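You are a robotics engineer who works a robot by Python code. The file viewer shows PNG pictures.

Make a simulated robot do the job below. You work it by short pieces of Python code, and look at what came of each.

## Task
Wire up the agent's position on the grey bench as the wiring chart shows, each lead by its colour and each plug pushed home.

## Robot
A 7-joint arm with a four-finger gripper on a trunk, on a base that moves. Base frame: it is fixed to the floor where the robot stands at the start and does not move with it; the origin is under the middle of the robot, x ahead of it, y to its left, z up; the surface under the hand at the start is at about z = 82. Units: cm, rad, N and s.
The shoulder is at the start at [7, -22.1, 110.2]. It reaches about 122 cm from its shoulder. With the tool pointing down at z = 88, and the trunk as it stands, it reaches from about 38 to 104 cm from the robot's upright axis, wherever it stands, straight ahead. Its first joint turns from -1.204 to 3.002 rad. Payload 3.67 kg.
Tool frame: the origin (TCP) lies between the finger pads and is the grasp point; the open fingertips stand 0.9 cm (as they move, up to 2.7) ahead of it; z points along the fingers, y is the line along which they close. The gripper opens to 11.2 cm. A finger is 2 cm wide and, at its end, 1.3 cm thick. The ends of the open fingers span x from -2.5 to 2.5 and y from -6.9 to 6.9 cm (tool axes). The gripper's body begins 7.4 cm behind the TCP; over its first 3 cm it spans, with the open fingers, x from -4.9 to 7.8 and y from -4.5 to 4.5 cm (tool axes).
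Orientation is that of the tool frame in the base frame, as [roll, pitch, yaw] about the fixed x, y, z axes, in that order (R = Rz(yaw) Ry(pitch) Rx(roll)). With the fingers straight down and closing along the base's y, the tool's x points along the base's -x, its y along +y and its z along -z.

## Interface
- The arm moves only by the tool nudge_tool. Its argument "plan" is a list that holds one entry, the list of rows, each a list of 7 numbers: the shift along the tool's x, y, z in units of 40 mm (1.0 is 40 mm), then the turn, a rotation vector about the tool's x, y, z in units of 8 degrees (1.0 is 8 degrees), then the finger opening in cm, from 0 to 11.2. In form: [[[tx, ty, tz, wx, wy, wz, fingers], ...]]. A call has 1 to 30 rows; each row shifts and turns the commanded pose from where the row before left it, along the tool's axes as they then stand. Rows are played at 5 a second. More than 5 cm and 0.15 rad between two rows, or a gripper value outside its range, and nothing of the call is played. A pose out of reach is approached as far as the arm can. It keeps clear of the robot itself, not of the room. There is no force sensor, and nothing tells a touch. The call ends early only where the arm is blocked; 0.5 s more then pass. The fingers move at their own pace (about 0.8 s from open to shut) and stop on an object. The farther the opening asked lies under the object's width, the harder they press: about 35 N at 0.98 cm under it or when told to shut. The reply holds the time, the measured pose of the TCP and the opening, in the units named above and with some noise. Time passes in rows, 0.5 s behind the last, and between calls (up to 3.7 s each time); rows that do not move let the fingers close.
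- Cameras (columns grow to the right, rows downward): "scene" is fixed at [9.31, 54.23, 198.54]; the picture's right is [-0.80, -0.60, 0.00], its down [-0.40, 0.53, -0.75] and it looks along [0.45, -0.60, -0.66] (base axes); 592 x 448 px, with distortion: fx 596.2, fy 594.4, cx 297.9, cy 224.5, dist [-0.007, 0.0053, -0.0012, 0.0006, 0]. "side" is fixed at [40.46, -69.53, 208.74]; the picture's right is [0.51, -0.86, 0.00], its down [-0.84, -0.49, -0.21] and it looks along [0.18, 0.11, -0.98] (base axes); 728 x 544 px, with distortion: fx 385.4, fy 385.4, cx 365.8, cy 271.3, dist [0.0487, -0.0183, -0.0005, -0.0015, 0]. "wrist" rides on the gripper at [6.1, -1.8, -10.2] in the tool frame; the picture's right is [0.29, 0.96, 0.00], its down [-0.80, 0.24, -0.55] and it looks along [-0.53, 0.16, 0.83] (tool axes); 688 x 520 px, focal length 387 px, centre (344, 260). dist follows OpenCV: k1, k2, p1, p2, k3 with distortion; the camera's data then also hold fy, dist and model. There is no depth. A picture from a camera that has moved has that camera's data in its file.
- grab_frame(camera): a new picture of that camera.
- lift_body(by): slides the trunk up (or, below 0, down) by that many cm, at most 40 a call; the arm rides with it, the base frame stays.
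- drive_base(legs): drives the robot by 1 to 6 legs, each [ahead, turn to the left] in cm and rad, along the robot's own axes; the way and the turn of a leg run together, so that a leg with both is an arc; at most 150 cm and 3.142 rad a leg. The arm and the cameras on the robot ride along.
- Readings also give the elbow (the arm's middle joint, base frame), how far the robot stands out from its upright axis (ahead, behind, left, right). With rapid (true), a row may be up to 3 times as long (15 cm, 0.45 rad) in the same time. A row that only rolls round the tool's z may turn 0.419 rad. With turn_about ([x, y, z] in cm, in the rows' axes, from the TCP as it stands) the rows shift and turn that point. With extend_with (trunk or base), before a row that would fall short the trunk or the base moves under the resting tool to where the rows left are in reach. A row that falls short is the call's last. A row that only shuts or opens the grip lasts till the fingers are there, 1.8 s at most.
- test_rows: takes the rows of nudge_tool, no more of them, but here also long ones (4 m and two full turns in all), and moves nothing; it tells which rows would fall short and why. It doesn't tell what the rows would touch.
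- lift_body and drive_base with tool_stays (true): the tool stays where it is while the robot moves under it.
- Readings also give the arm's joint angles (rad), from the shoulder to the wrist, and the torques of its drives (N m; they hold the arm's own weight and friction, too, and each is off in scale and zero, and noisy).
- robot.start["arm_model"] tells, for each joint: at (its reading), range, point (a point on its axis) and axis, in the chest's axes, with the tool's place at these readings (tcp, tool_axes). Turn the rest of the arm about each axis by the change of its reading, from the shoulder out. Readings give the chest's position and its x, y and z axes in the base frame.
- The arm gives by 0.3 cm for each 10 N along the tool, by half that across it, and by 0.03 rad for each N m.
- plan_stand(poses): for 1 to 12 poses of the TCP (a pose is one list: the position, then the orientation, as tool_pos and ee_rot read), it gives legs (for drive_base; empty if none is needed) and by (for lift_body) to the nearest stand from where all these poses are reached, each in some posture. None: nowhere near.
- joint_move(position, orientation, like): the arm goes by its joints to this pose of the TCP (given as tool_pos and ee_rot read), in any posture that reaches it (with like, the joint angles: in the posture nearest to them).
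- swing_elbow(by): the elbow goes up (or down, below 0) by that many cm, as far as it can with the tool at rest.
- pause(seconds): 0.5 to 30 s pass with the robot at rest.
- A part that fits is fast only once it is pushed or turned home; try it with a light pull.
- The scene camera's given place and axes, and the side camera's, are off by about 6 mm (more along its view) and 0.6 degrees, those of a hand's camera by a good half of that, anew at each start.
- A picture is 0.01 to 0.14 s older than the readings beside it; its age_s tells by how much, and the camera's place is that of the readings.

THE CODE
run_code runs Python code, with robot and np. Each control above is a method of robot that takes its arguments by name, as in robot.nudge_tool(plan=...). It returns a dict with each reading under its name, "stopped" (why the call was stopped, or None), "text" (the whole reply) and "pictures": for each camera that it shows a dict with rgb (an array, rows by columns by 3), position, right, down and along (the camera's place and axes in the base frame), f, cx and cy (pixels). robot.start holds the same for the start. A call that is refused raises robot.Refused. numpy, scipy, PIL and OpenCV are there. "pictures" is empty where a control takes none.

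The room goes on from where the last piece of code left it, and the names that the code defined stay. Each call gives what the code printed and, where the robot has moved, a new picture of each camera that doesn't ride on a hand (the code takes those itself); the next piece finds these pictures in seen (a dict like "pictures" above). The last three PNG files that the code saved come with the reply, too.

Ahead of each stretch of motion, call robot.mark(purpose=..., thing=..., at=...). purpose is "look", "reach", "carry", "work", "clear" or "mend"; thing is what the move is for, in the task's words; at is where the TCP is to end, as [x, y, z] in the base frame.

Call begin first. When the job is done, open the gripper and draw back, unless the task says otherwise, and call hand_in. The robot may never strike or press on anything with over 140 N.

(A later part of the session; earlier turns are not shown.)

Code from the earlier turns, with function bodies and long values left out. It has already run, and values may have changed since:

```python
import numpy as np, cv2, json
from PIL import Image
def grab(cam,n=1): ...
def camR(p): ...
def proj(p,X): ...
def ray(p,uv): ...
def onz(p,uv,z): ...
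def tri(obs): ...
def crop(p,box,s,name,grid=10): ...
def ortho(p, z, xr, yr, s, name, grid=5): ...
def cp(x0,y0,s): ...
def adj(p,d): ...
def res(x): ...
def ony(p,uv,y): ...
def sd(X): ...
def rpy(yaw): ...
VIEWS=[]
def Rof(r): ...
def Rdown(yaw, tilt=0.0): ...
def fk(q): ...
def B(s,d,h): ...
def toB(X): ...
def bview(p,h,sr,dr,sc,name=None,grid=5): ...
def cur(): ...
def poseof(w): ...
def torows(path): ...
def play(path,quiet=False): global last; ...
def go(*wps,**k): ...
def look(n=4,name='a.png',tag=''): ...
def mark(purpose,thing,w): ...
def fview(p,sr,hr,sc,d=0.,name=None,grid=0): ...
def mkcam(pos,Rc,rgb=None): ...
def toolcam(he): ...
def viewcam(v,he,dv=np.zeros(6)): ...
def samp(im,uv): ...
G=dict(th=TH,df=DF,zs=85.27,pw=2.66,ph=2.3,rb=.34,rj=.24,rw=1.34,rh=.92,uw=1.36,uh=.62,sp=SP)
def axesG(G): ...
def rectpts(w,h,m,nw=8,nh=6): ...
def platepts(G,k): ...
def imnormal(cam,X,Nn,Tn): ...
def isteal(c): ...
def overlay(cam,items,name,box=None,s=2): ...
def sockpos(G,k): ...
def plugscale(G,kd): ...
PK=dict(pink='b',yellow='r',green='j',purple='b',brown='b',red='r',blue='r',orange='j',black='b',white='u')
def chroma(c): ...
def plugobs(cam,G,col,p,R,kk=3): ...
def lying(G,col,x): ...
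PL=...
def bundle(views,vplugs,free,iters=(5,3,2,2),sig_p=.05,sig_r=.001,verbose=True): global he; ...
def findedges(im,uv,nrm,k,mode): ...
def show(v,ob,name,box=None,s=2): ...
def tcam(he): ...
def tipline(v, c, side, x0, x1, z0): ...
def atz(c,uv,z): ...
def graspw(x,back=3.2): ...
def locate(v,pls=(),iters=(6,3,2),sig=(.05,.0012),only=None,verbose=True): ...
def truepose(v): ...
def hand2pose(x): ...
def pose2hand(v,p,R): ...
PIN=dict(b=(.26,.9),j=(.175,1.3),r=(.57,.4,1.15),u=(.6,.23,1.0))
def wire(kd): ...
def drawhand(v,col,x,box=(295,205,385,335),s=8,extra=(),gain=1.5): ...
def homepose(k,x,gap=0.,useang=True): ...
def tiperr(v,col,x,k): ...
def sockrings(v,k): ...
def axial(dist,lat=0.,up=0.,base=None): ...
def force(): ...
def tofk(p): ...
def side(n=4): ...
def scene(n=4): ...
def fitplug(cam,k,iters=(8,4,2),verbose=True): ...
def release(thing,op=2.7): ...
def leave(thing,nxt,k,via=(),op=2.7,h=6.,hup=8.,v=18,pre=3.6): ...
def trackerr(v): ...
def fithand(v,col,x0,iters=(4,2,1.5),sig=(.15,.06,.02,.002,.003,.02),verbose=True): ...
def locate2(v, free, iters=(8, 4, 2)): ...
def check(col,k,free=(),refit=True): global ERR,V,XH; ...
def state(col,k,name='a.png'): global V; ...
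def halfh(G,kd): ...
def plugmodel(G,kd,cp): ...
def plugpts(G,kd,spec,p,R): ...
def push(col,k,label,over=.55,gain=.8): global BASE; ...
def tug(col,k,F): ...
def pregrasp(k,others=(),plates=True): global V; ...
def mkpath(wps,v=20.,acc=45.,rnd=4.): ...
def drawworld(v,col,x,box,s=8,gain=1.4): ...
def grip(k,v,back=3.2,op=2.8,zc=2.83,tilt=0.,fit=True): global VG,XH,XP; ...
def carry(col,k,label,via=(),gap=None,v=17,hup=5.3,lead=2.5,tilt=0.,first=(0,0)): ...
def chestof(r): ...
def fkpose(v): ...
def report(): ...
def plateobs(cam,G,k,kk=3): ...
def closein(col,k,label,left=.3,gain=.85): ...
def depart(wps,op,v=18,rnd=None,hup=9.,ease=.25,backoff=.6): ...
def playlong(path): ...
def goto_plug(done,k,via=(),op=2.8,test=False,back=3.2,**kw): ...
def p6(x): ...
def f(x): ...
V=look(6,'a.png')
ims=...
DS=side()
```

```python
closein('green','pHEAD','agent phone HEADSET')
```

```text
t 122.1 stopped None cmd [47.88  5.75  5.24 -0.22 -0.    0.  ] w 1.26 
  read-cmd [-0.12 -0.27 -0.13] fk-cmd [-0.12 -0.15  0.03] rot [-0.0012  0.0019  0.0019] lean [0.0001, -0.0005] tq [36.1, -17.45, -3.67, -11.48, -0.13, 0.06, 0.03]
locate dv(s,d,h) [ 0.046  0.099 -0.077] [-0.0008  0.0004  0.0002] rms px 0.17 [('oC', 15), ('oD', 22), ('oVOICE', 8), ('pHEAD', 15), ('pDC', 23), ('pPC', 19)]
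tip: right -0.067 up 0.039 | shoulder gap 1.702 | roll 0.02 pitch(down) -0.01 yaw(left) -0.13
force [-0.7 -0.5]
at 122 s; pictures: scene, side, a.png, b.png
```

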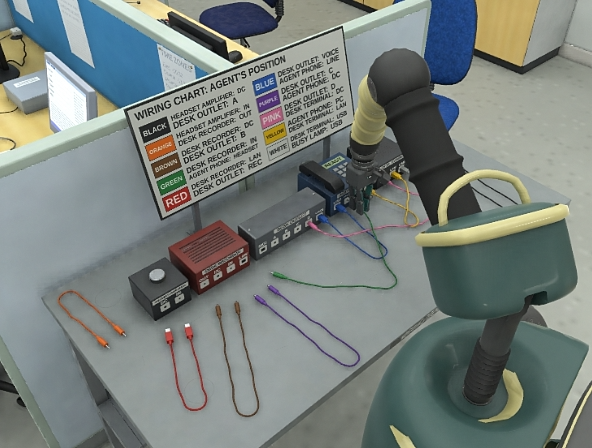

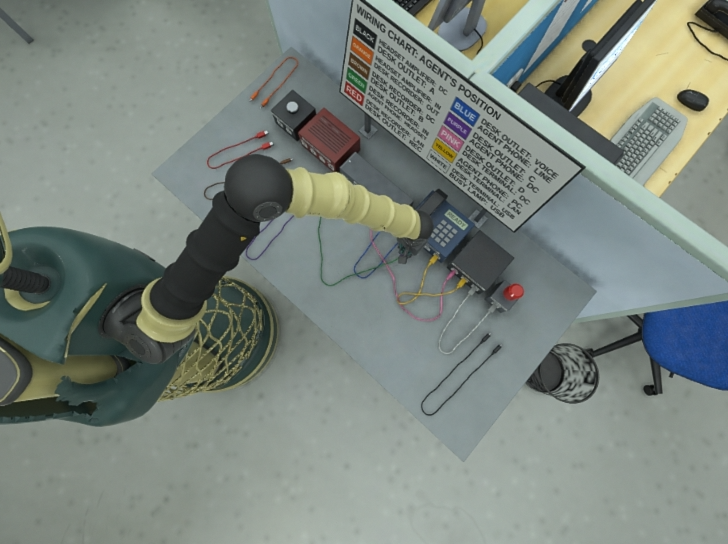

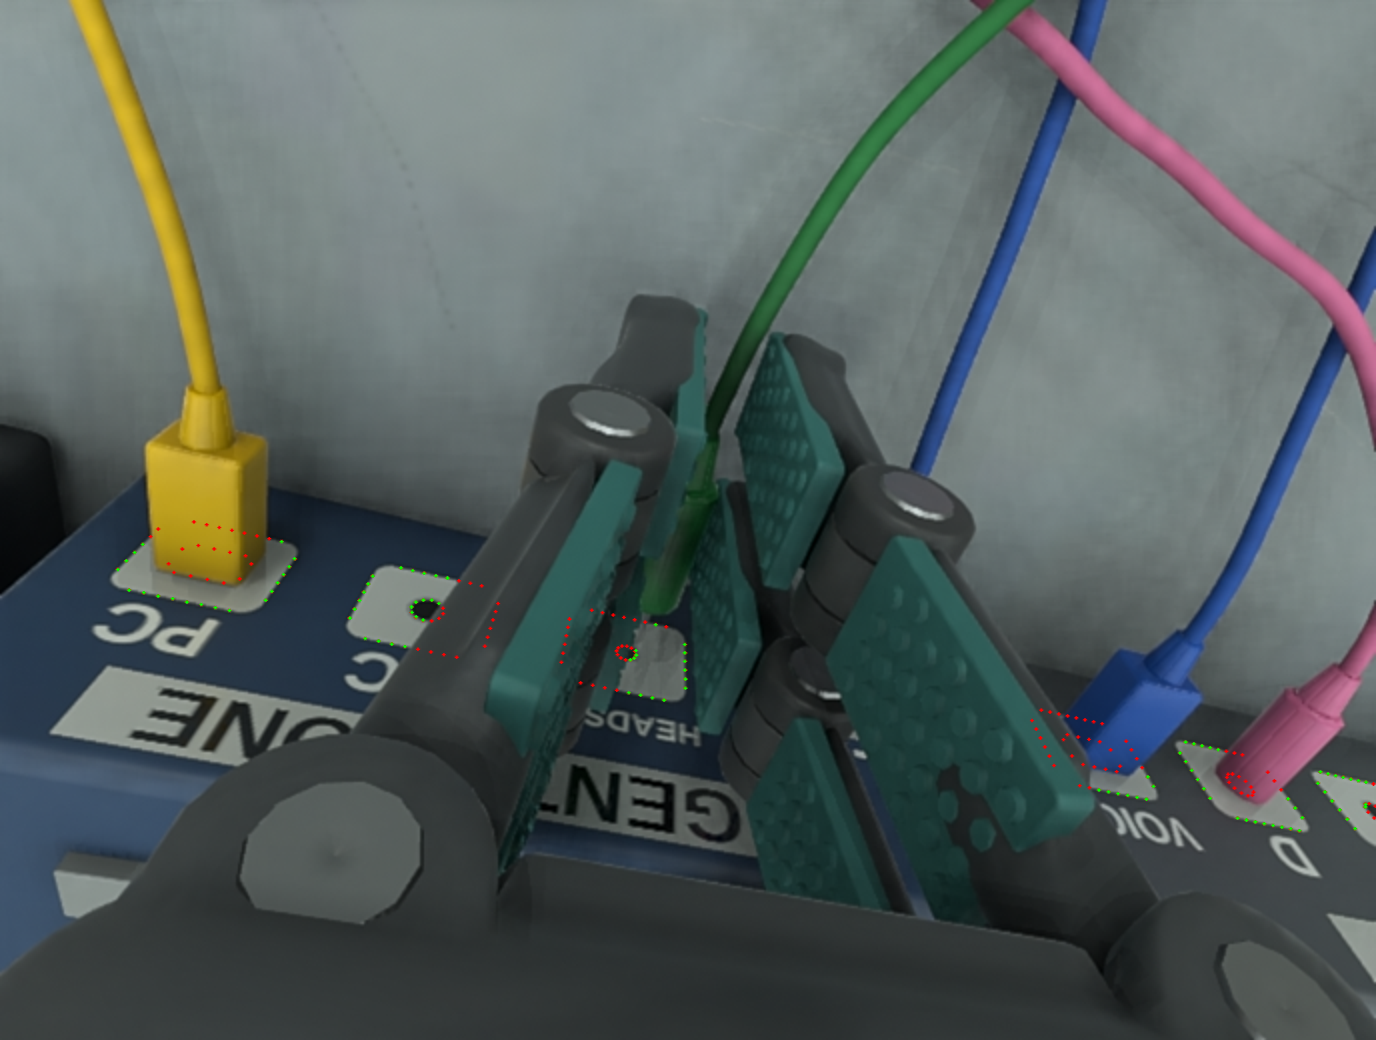

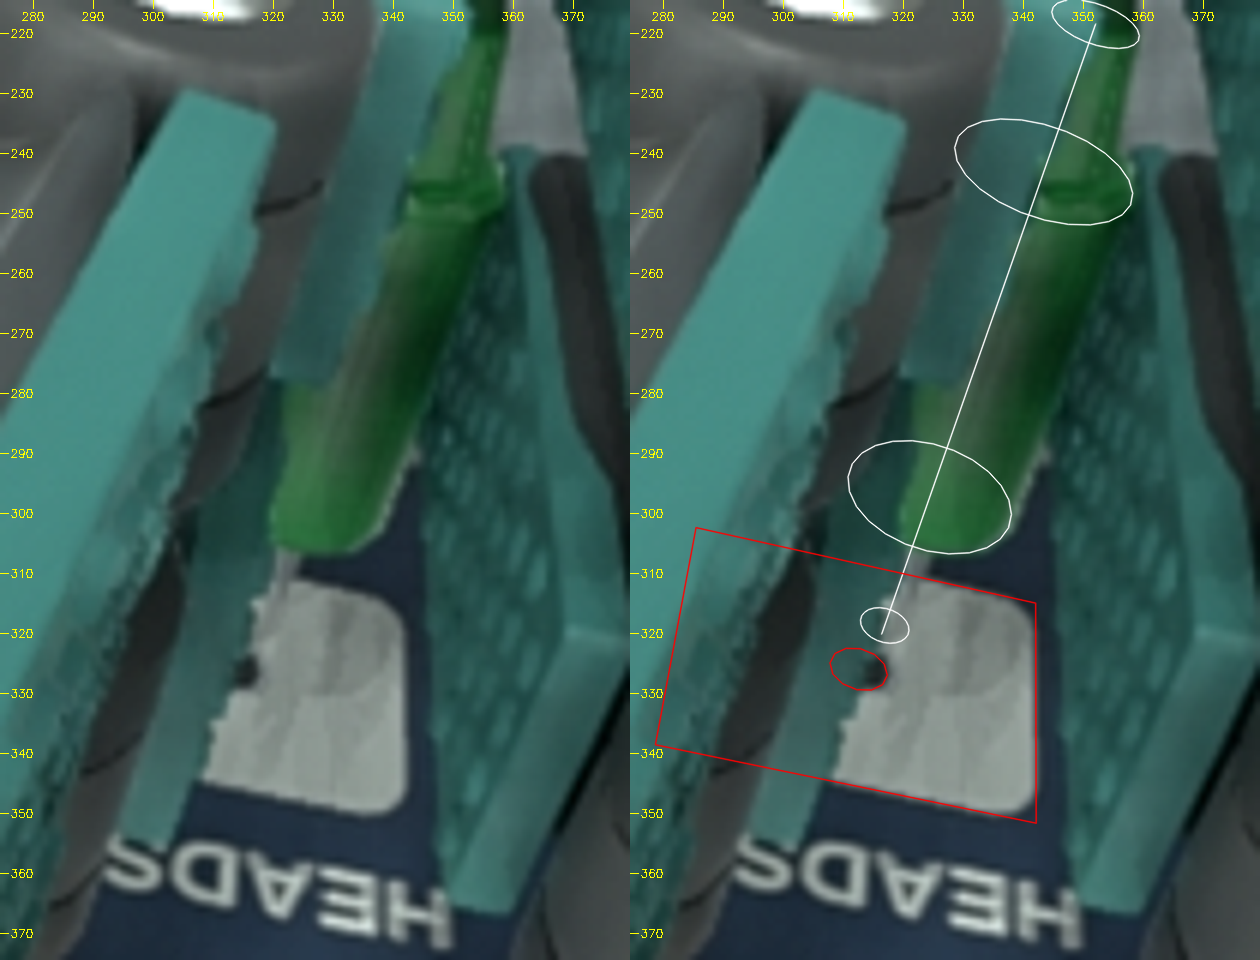

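```python
e,F=push('green','pHEAD','agent phone HEADSET',over=.55,gain=.9)
if abs(e[1])<.09 and F[0]>9: tug('green','pHEAD',F)
```

```text
t 123.6 stopped None cmd [47.95  3.5   5.2  -0.22 -0.    0.  ] w 1.26 
  read-cmd [-0.19  0.33 -0.12] fk-cmd [-0.11  0.33 -0.01] rot [-0.0034  0.0082 -0.0013] lean [-0.0005, -0.0001] tq [39.36, -18.13, -2.01, -17.35, 0.4, 2.33, 0.05]
tip: right -0.022 up 0.035 | shoulder gap -0.011 | roll 0.16 pitch(down) 0.33 yaw(left) 0.04
force [8.1 3.6]
at 124 s; pictures: scene, side, a.png
```

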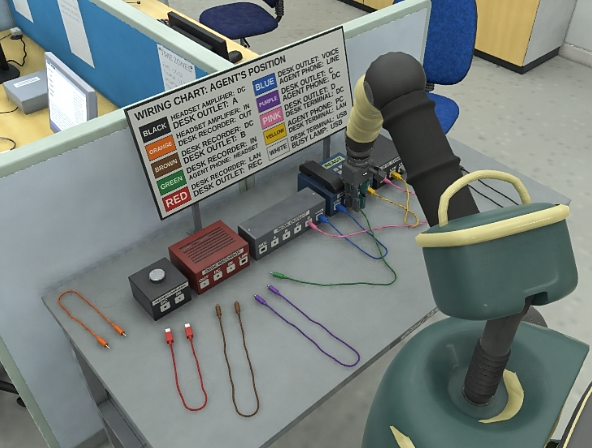

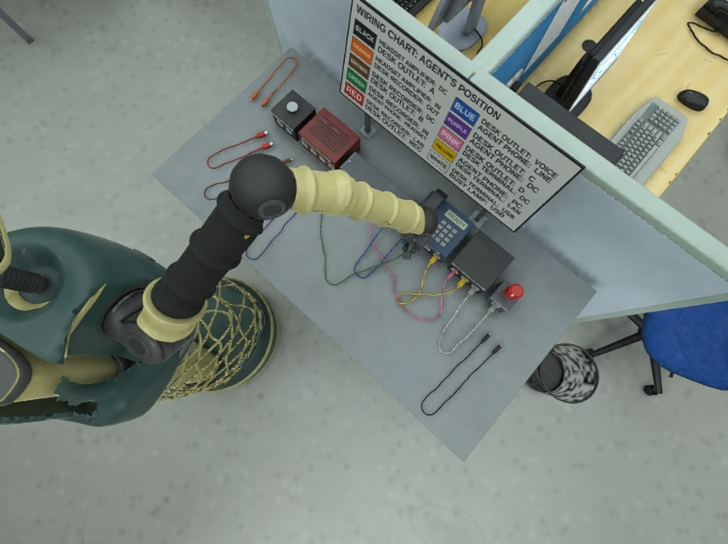

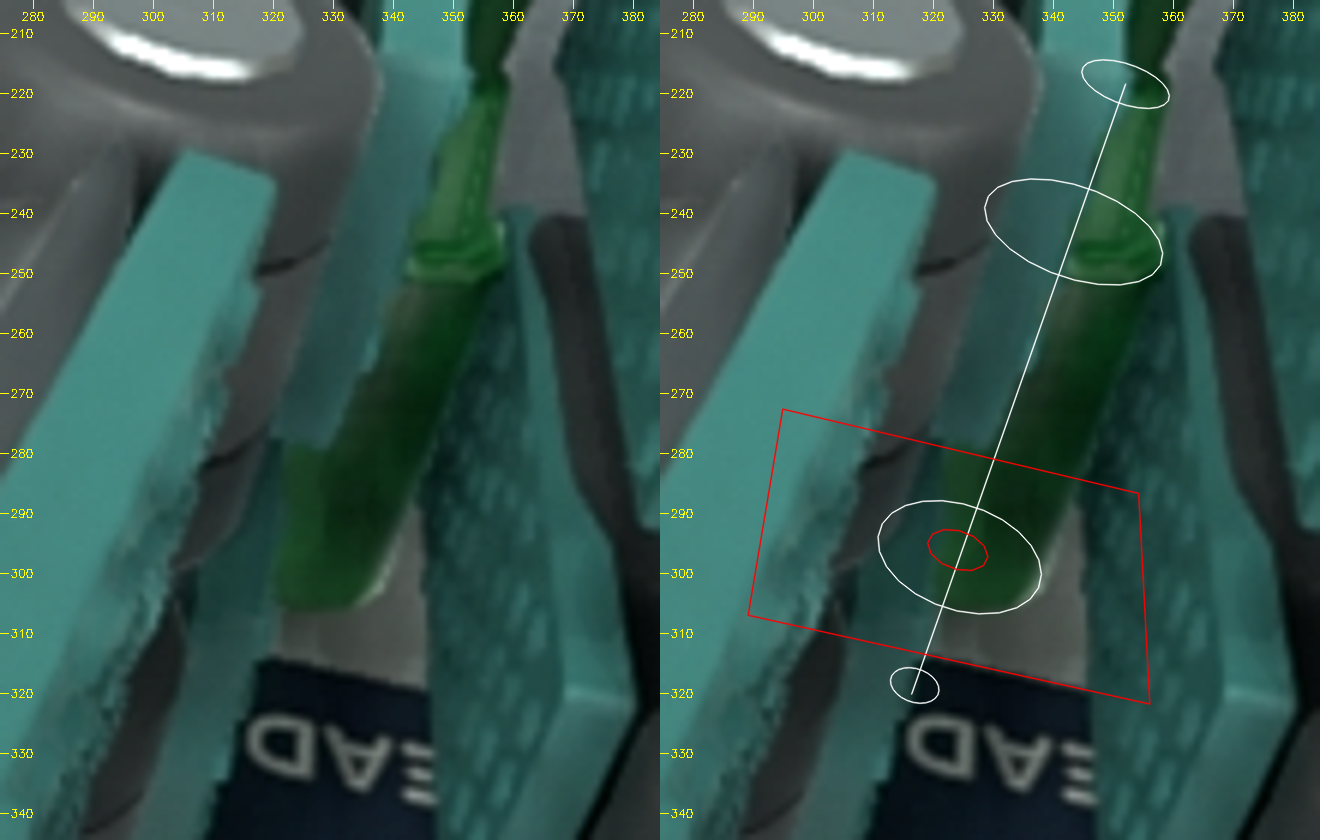

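```python
play([axial(.2),axial(.2)]); e,F=state('green','pHEAD')
if abs(e[1])<.09 and F[0]>9: tug('green','pHEAD',F)
```

```text
t 124.1 stopped None cmd [47.95  3.3   5.2  -0.22 -0.    0.  ] w 1.26 
  read-cmd [-0.18  0.52 -0.1 ] fk-cmd [-0.13  0.55 -0.03] rot [-0.0053  0.0136 -0.0025] lean [-0.0007, 0.0] tq [41.2, -18.82, -2.62, -19.67, 1.26, 3.4, 0.26]
tip: right -0.021 up 0.032 | shoulder gap -0.014 | roll 0.29 pitch(down) 0.64 yaw(left) 0.08
force [14.9  2.3]
t 124.9 stopped None cmd [47.94  4.19  5.2  -0.22 -0.    0.  ] w 1.26 
  read-cmd [-0.22 -0.34 -0.16] fk-cmd [-0.11 -0.2   0.11] rot [ 0.0025 -0.0024  0.0066] lean [0.0005, -0.0008] tq [37.69, -16.97, -4.17, -8.41, -0.5, -0.79, -0.14]
tip: right -0.029 up 0.049 | shoulder gap -0.006 | roll -0.14 pitch(down) -0.26 yaw(left) -0.35
force [-4.8 -1.1]
at 125 s; pictures: scene, side, a.png, b.png
```

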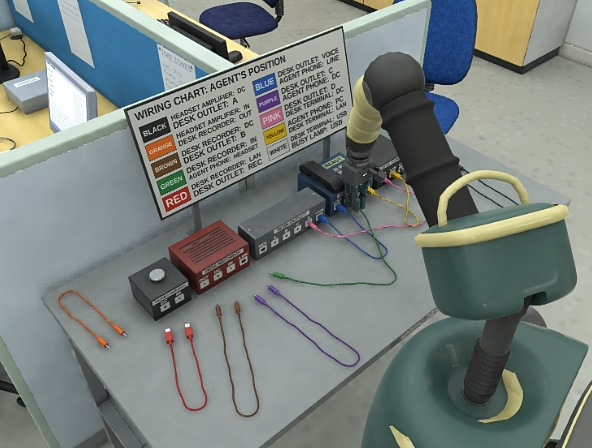

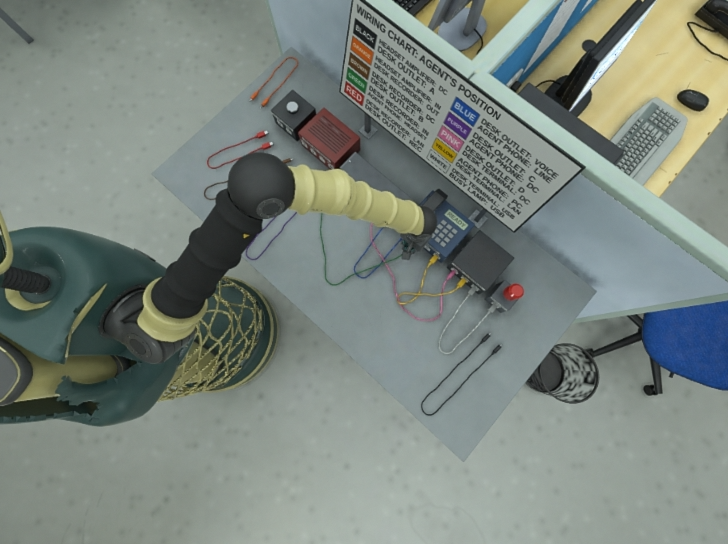

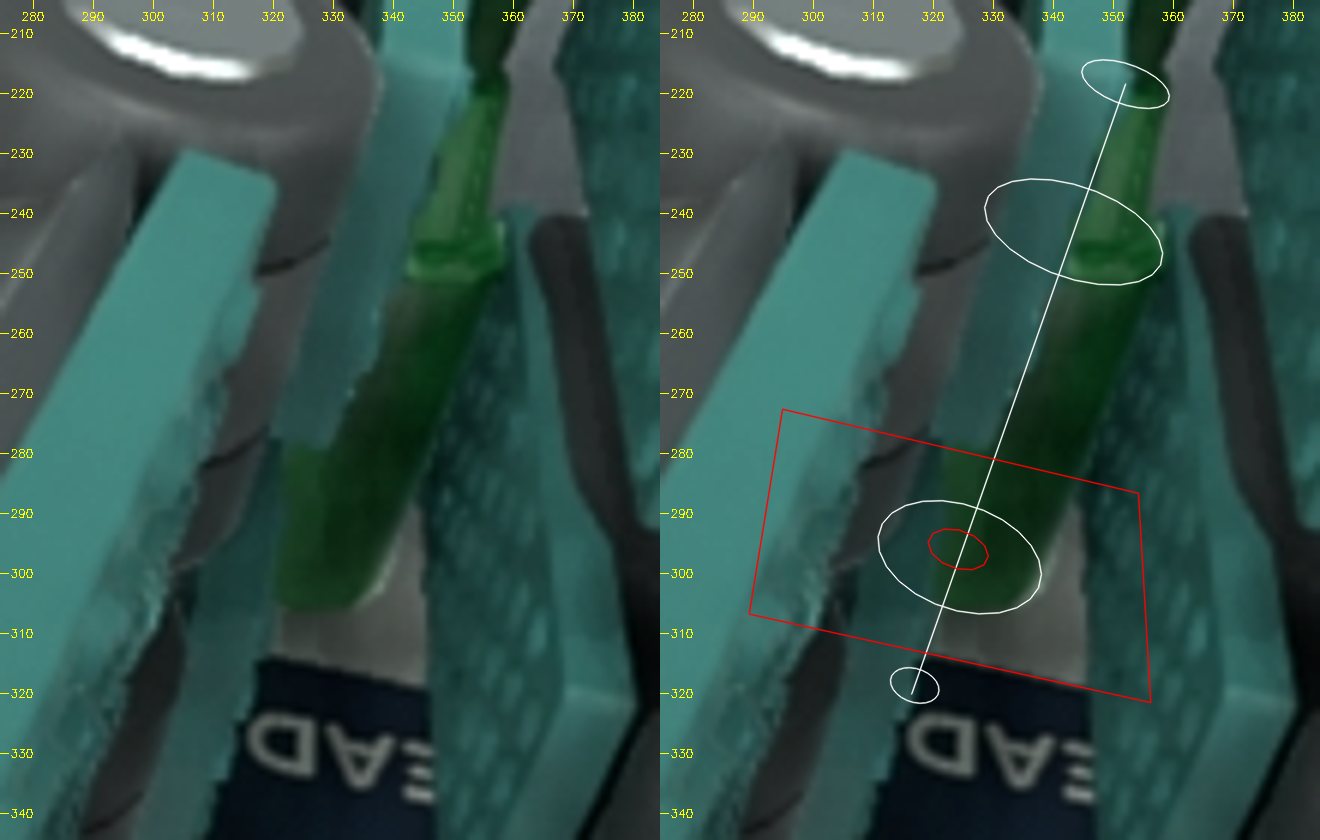

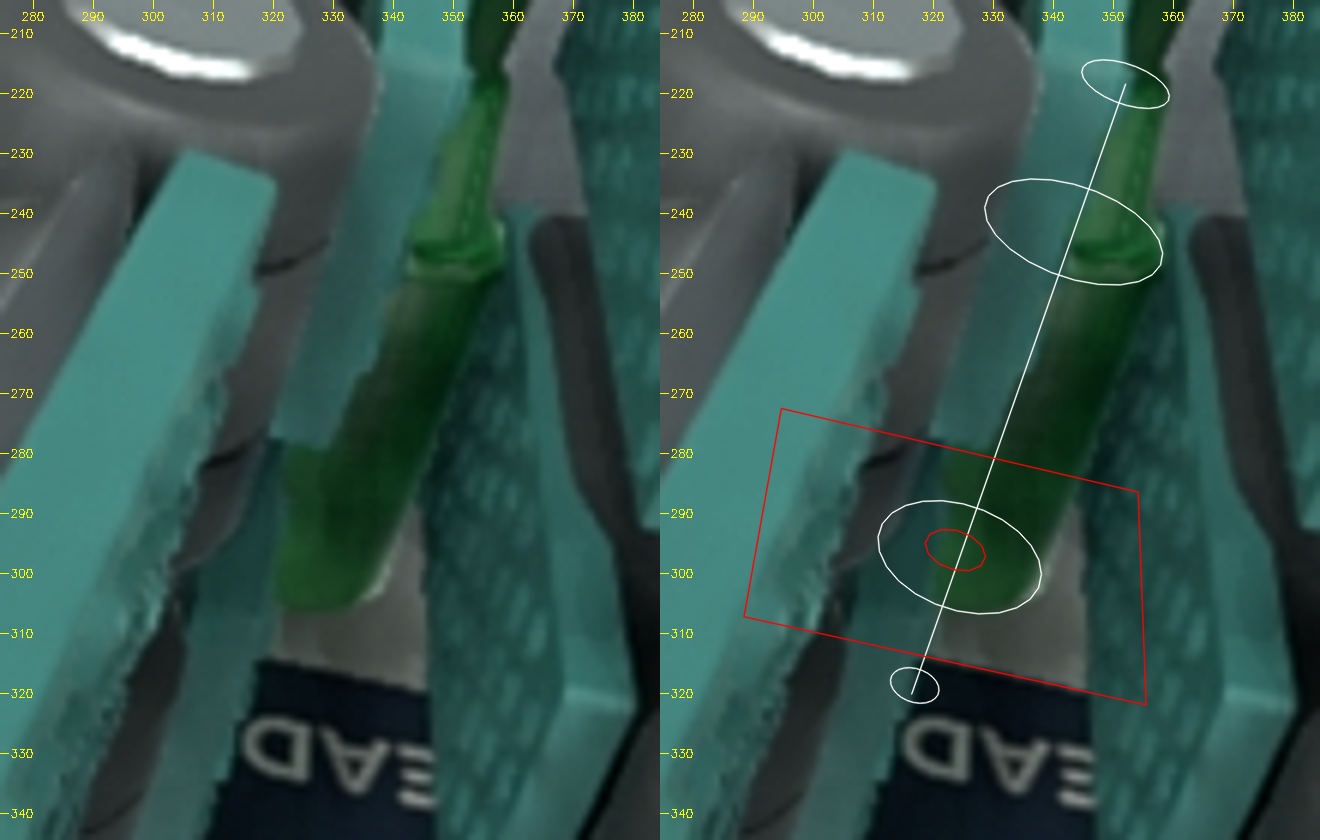

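```python
goto_plug('green lead plug','purple2',via=[[20,13,10.5,3,0,3.6]],op=2.8,v=22)
pregrasp('purple2',others=())
```

```text
t 128.7 stopped None cmd [ 9.69 13.88  6.    3.8  -0.    3.6 ] w 3.61 
  read-cmd [-0.03 -0.13 -0.22] fk-cmd [ 0.01 -0.   -0.14] rot [-0.0009 -0.0008  0.0064] lean [0.0002, -0.0003] tq [35.33, 3.5, -4.84, -9.09, -0.1, 0.34, 0.01]
locate dv(s,d,h) [ 0.018 -0.082  0.023] [ 0.0003 -0.0001 -0.0001] rms px 0.19 [('rIN', 22), ('rLAN', 26), ('oA', 40)]
purple2 [ 9.48 10.7   4.02] was [ 9.48 10.69  3.8 ] n 43 rms px 0.15
at 129 s; pictures: scene, side, a.png
```

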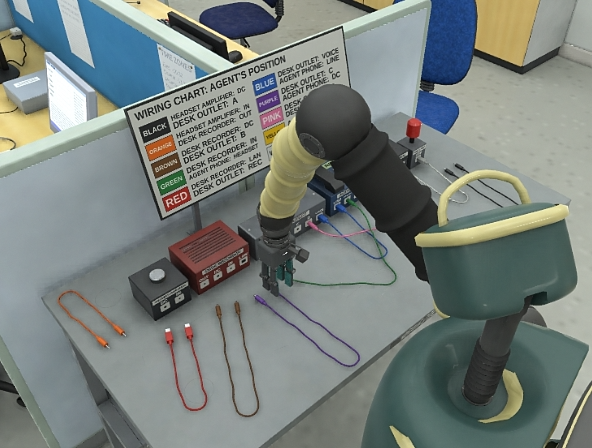

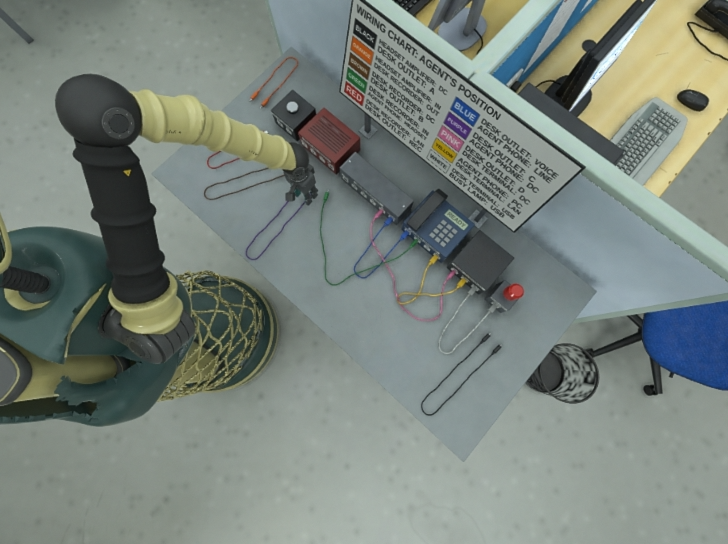

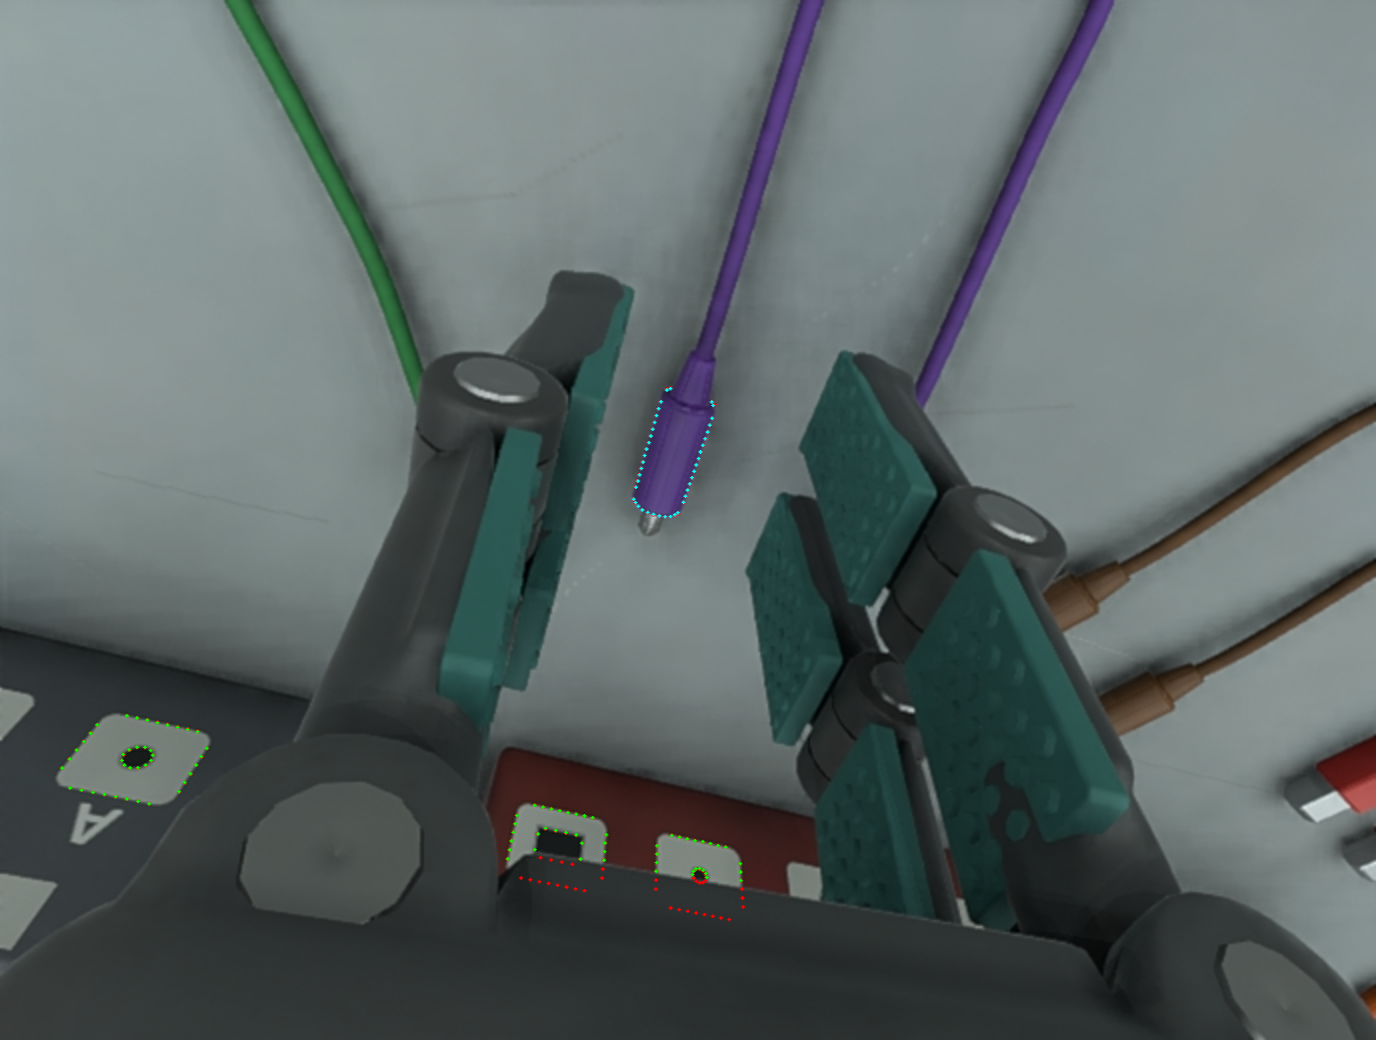

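```python
grip('purple2',V,back=3.2,op=2.8,zc=2.83)
assert 1.05<VG['w']<1.45,VG['w']
carry('purple','pDC','agent phone DC',via=[[32,19,17,0],[50,13,9,0]],hup=18,first=(4,3),v=19)
check('purple','pDC')
SS=scene(); bview(SS,.55,(-10,70),(-3,45),16,'c.png',1)
```

```text
t 130.4 stopped None cmd [ 9.69 13.94  2.55  4.02 -0.    0.  ] w 1.28 
  read-cmd [-0.09 -0.06 -0.02] fk-cmd [-0.1  -0.    0.13] rot [-0.0037  0.0006  0.0039] lean [0.0002, -0.0003] tq [37.11, 2.22, -4.49, -8.12, -0.2, 0.18, -0.05]
as it lay [-3.152e+00 -8.900e-02  2.232e+00 -4.000e-03 -1.000e-03  4.000e-03] tcp over bench by joints 2.892 by command 2.780
in hand [-3.173e+00 -1.100e-02  2.233e+00 -0.000e+00 -0.000e+00 -2.000e-03] prior [-3.152e+00  0.000e+00  2.232e+00  0.000e+00 -1.000e-03  0.000e+00] n 16 rms px 0.34
t 134.9 stopped None cmd [52.04  5.73  5.11 -0.22 -0.    0.  ] w 1.28 
  read-cmd [ 0.01 -0.12 -0.19] fk-cmd [-0.07 -0.02 -0.07] rot [ 0.0003  0.0016 -0.0022] lean [0.0002, -0.0005] tq [35.61, -18.57, -2.68, -11.01, -0.02, 0.27, 0.01]
locate dv(s,d,h) [0.033 0.07  0.037] [-0.0001  0.0001 -0.0002] rms px 0.13 [('oD', 10), ('oVOICE', 20), ('pDC', 17), ('pPC', 10), ('tDC', 12)]
in hand [-3.187e+00 -3.100e-02  2.232e+00 -0.000e+00 -1.000e-03  0.000e+00] prior [-3.173e+00 -1.100e-02  2.233e+00 -0.000e+00 -0.000e+00 -2.000e-03] n 11 rms px 0.15
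tip: right -0.027 up -0.103 | shoulder gap 1.836 | roll -0.03 pitch(down) 0.07 yaw(left) 0.13
force [ 0.4 -0.4]
at 135 s; pictures: scene, side, a.png, b.png, c.png
```

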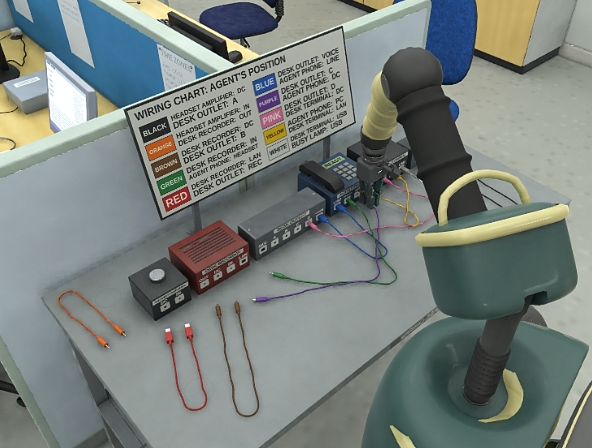

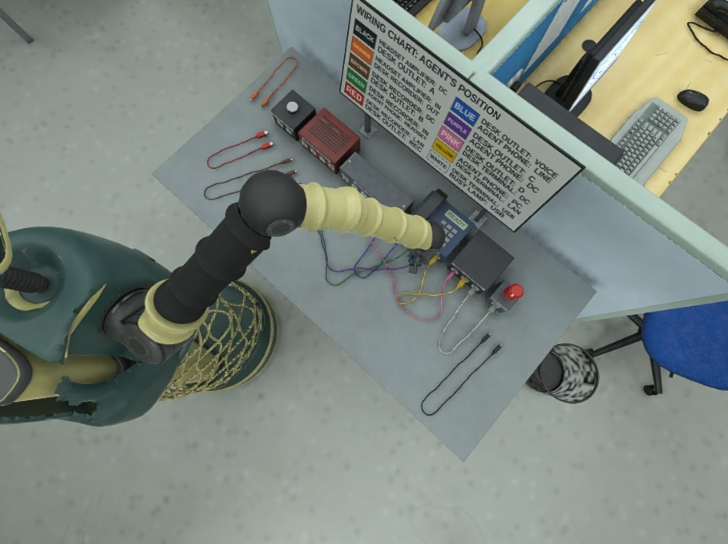

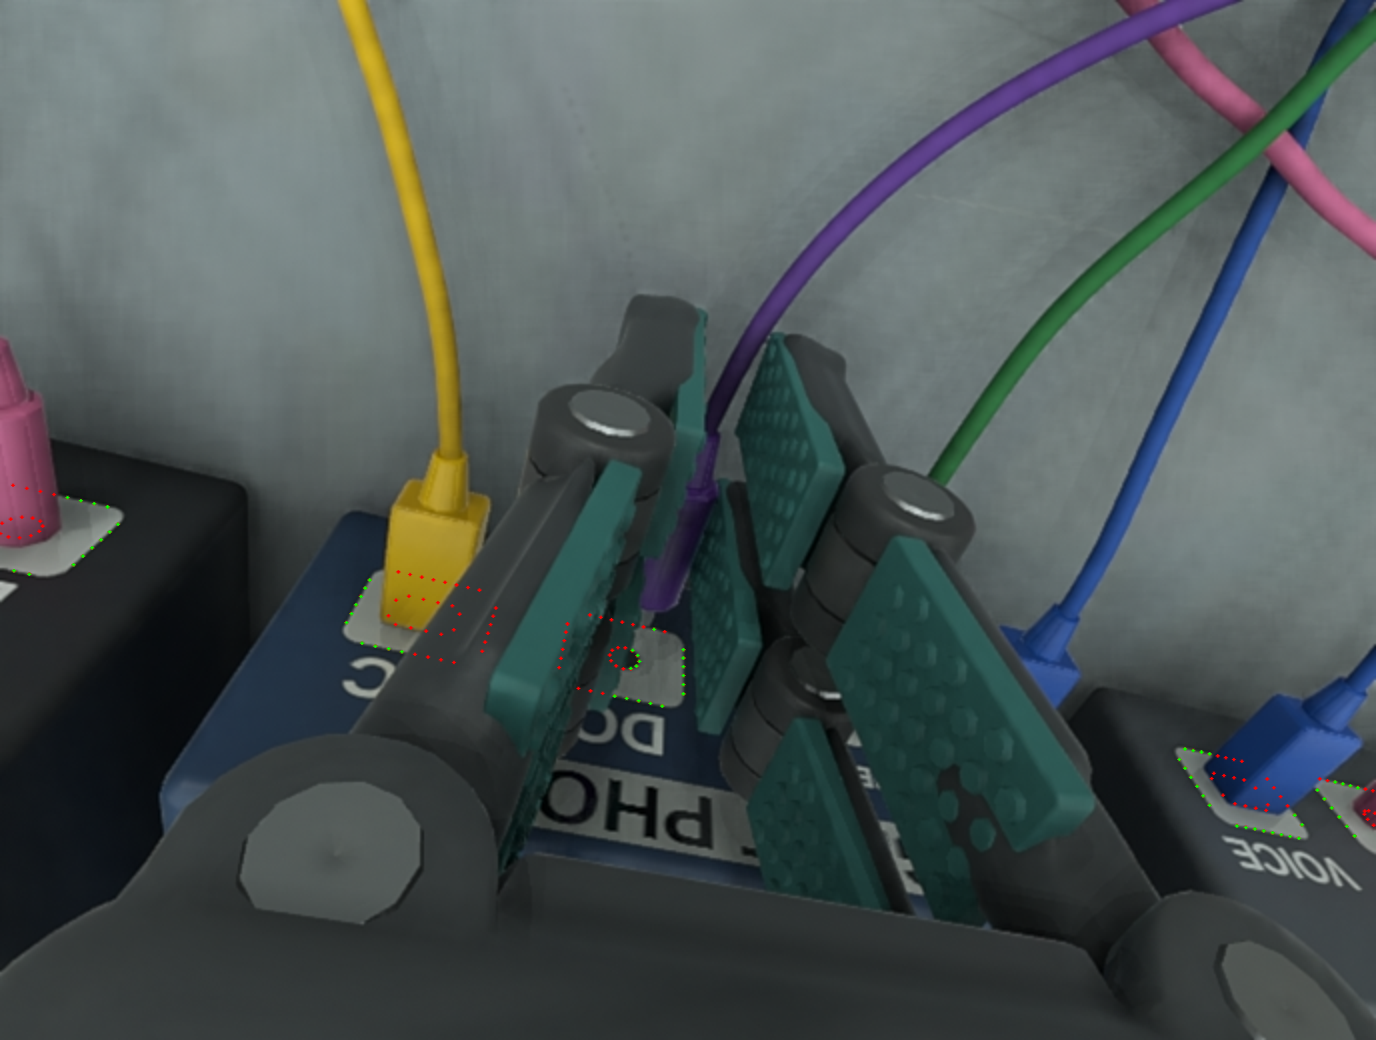

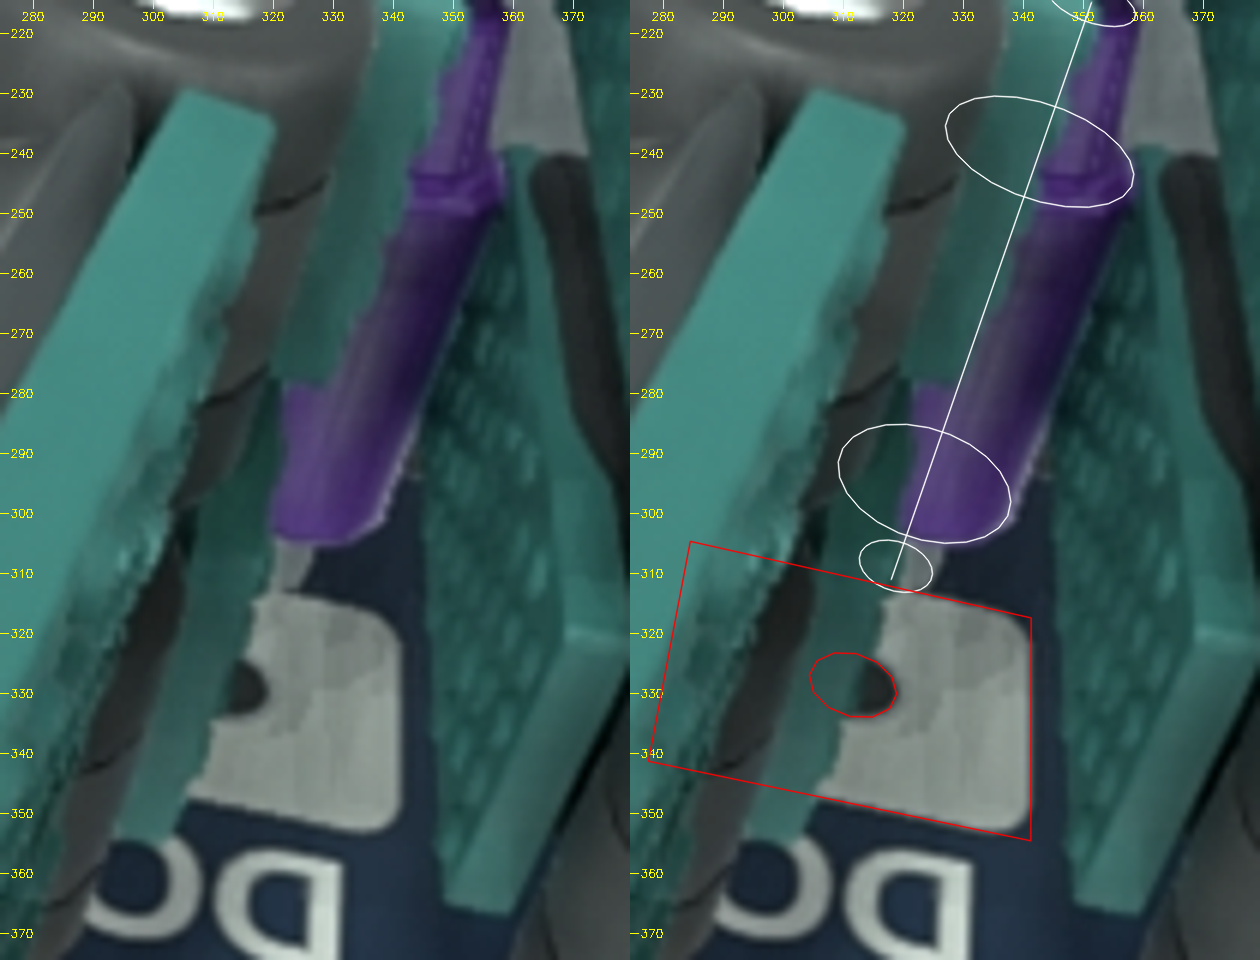

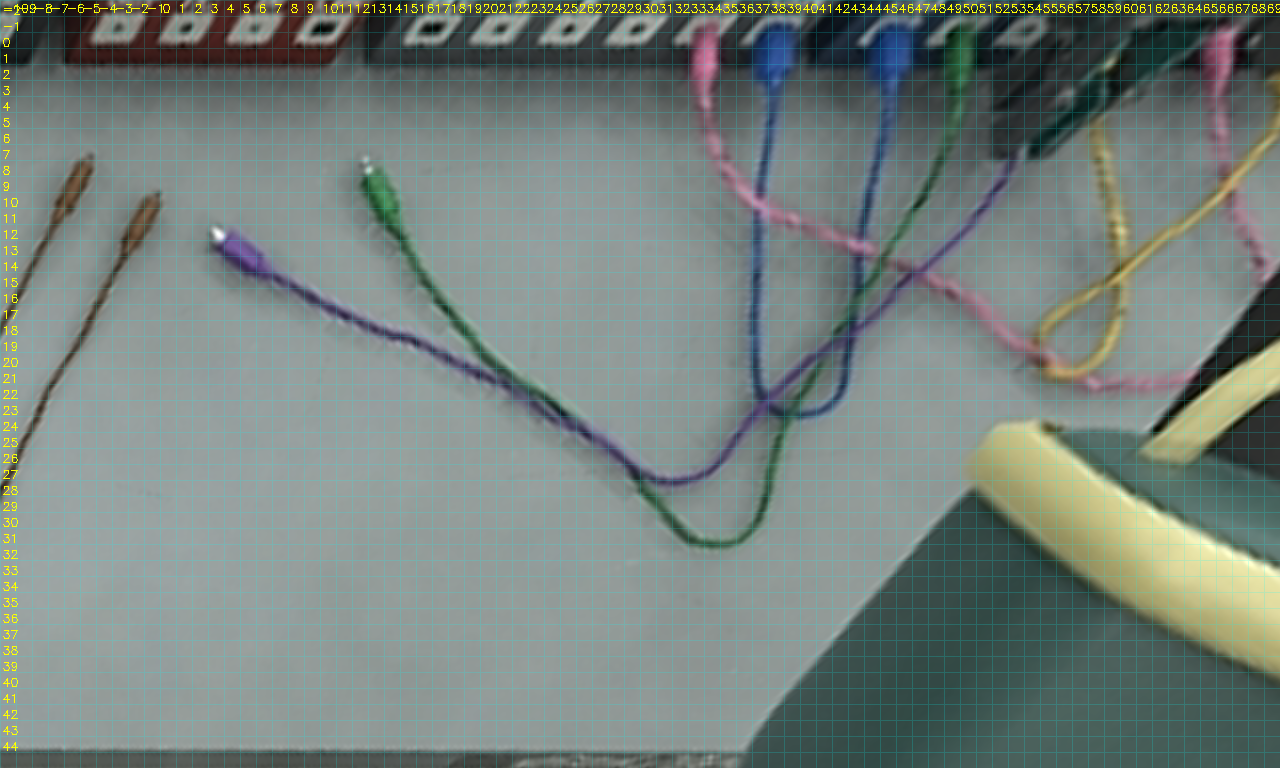

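```python
e,F=push('purple','pDC','agent phone DC',over=.62,gain=.85)
if abs(e[1])<.09 and F[0]>9: tug('purple','pDC',F)
SS=scene()
PL['purple1']=[3.6,12.4,60]; PL['green1']=[12.6,8.0,26]
for k in ('purple1','green1','brown1','brown2'):
    old=list(PL[k]); fitplug(SS,k,(3,2,1.5))
    if k[0]=='b': PL[k]=old
```

```text
t 136.3 stopped None cmd [52.07  3.27  5.2  -0.22 -0.    0.  ] w 1.25 
  read-cmd [-0.01  0.46 -0.07] fk-cmd [-0.05  0.46  0.01] rot [-0.0034  0.015  -0.0027] lean [-0.0013, 0.0] tq [40.86, -21.6, 0.18, -21.81, 1.66, 4.15, 0.1]
tip: right 0.033 up 0.002 | shoulder gap 0.057 | roll 0.20 pitch(down) 0.83 yaw(left) 0.18
force [18.5  3. ]
t 137.0 stopped None cmd [52.06  4.26  5.2  -0.22 -0.    0.  ] w 1.25 
  read-cmd [-0.04 -0.48 -0.12] fk-cmd [ 0.06 -0.22  0.09] rot [ 0.0047 -0.0017  0.0003] lean [0.0004, -0.0009] tq [35.81, -18.04, -1.81, -10.31, -0.26, -0.4, 0.01]
tip: right 0.024 up 0.031 | shoulder gap 0.073 | roll -0.16 pitch(down) -0.08 yaw(left) 0.04
force [-2.6 -1.2]
purple1 [ 4.03 11.78 52.75] was [ 3.6 12.4 60. ] n 41 rms px 0.15
green1 [13.29  7.84 27.68] was [12.6  8.  26. ] n 43 rms px 0.13
brown1 [ -4.73   7.45 -27.25] was [ -4.73   7.22 -28.48] n 43 rms px 0.13
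brown2 [ -0.53   9.66 -27.96] was [ -0.51   9.45 -28.05] n 43 rms px 0.12
at 137 s; pictures: scene, side, a.png, b.png
```

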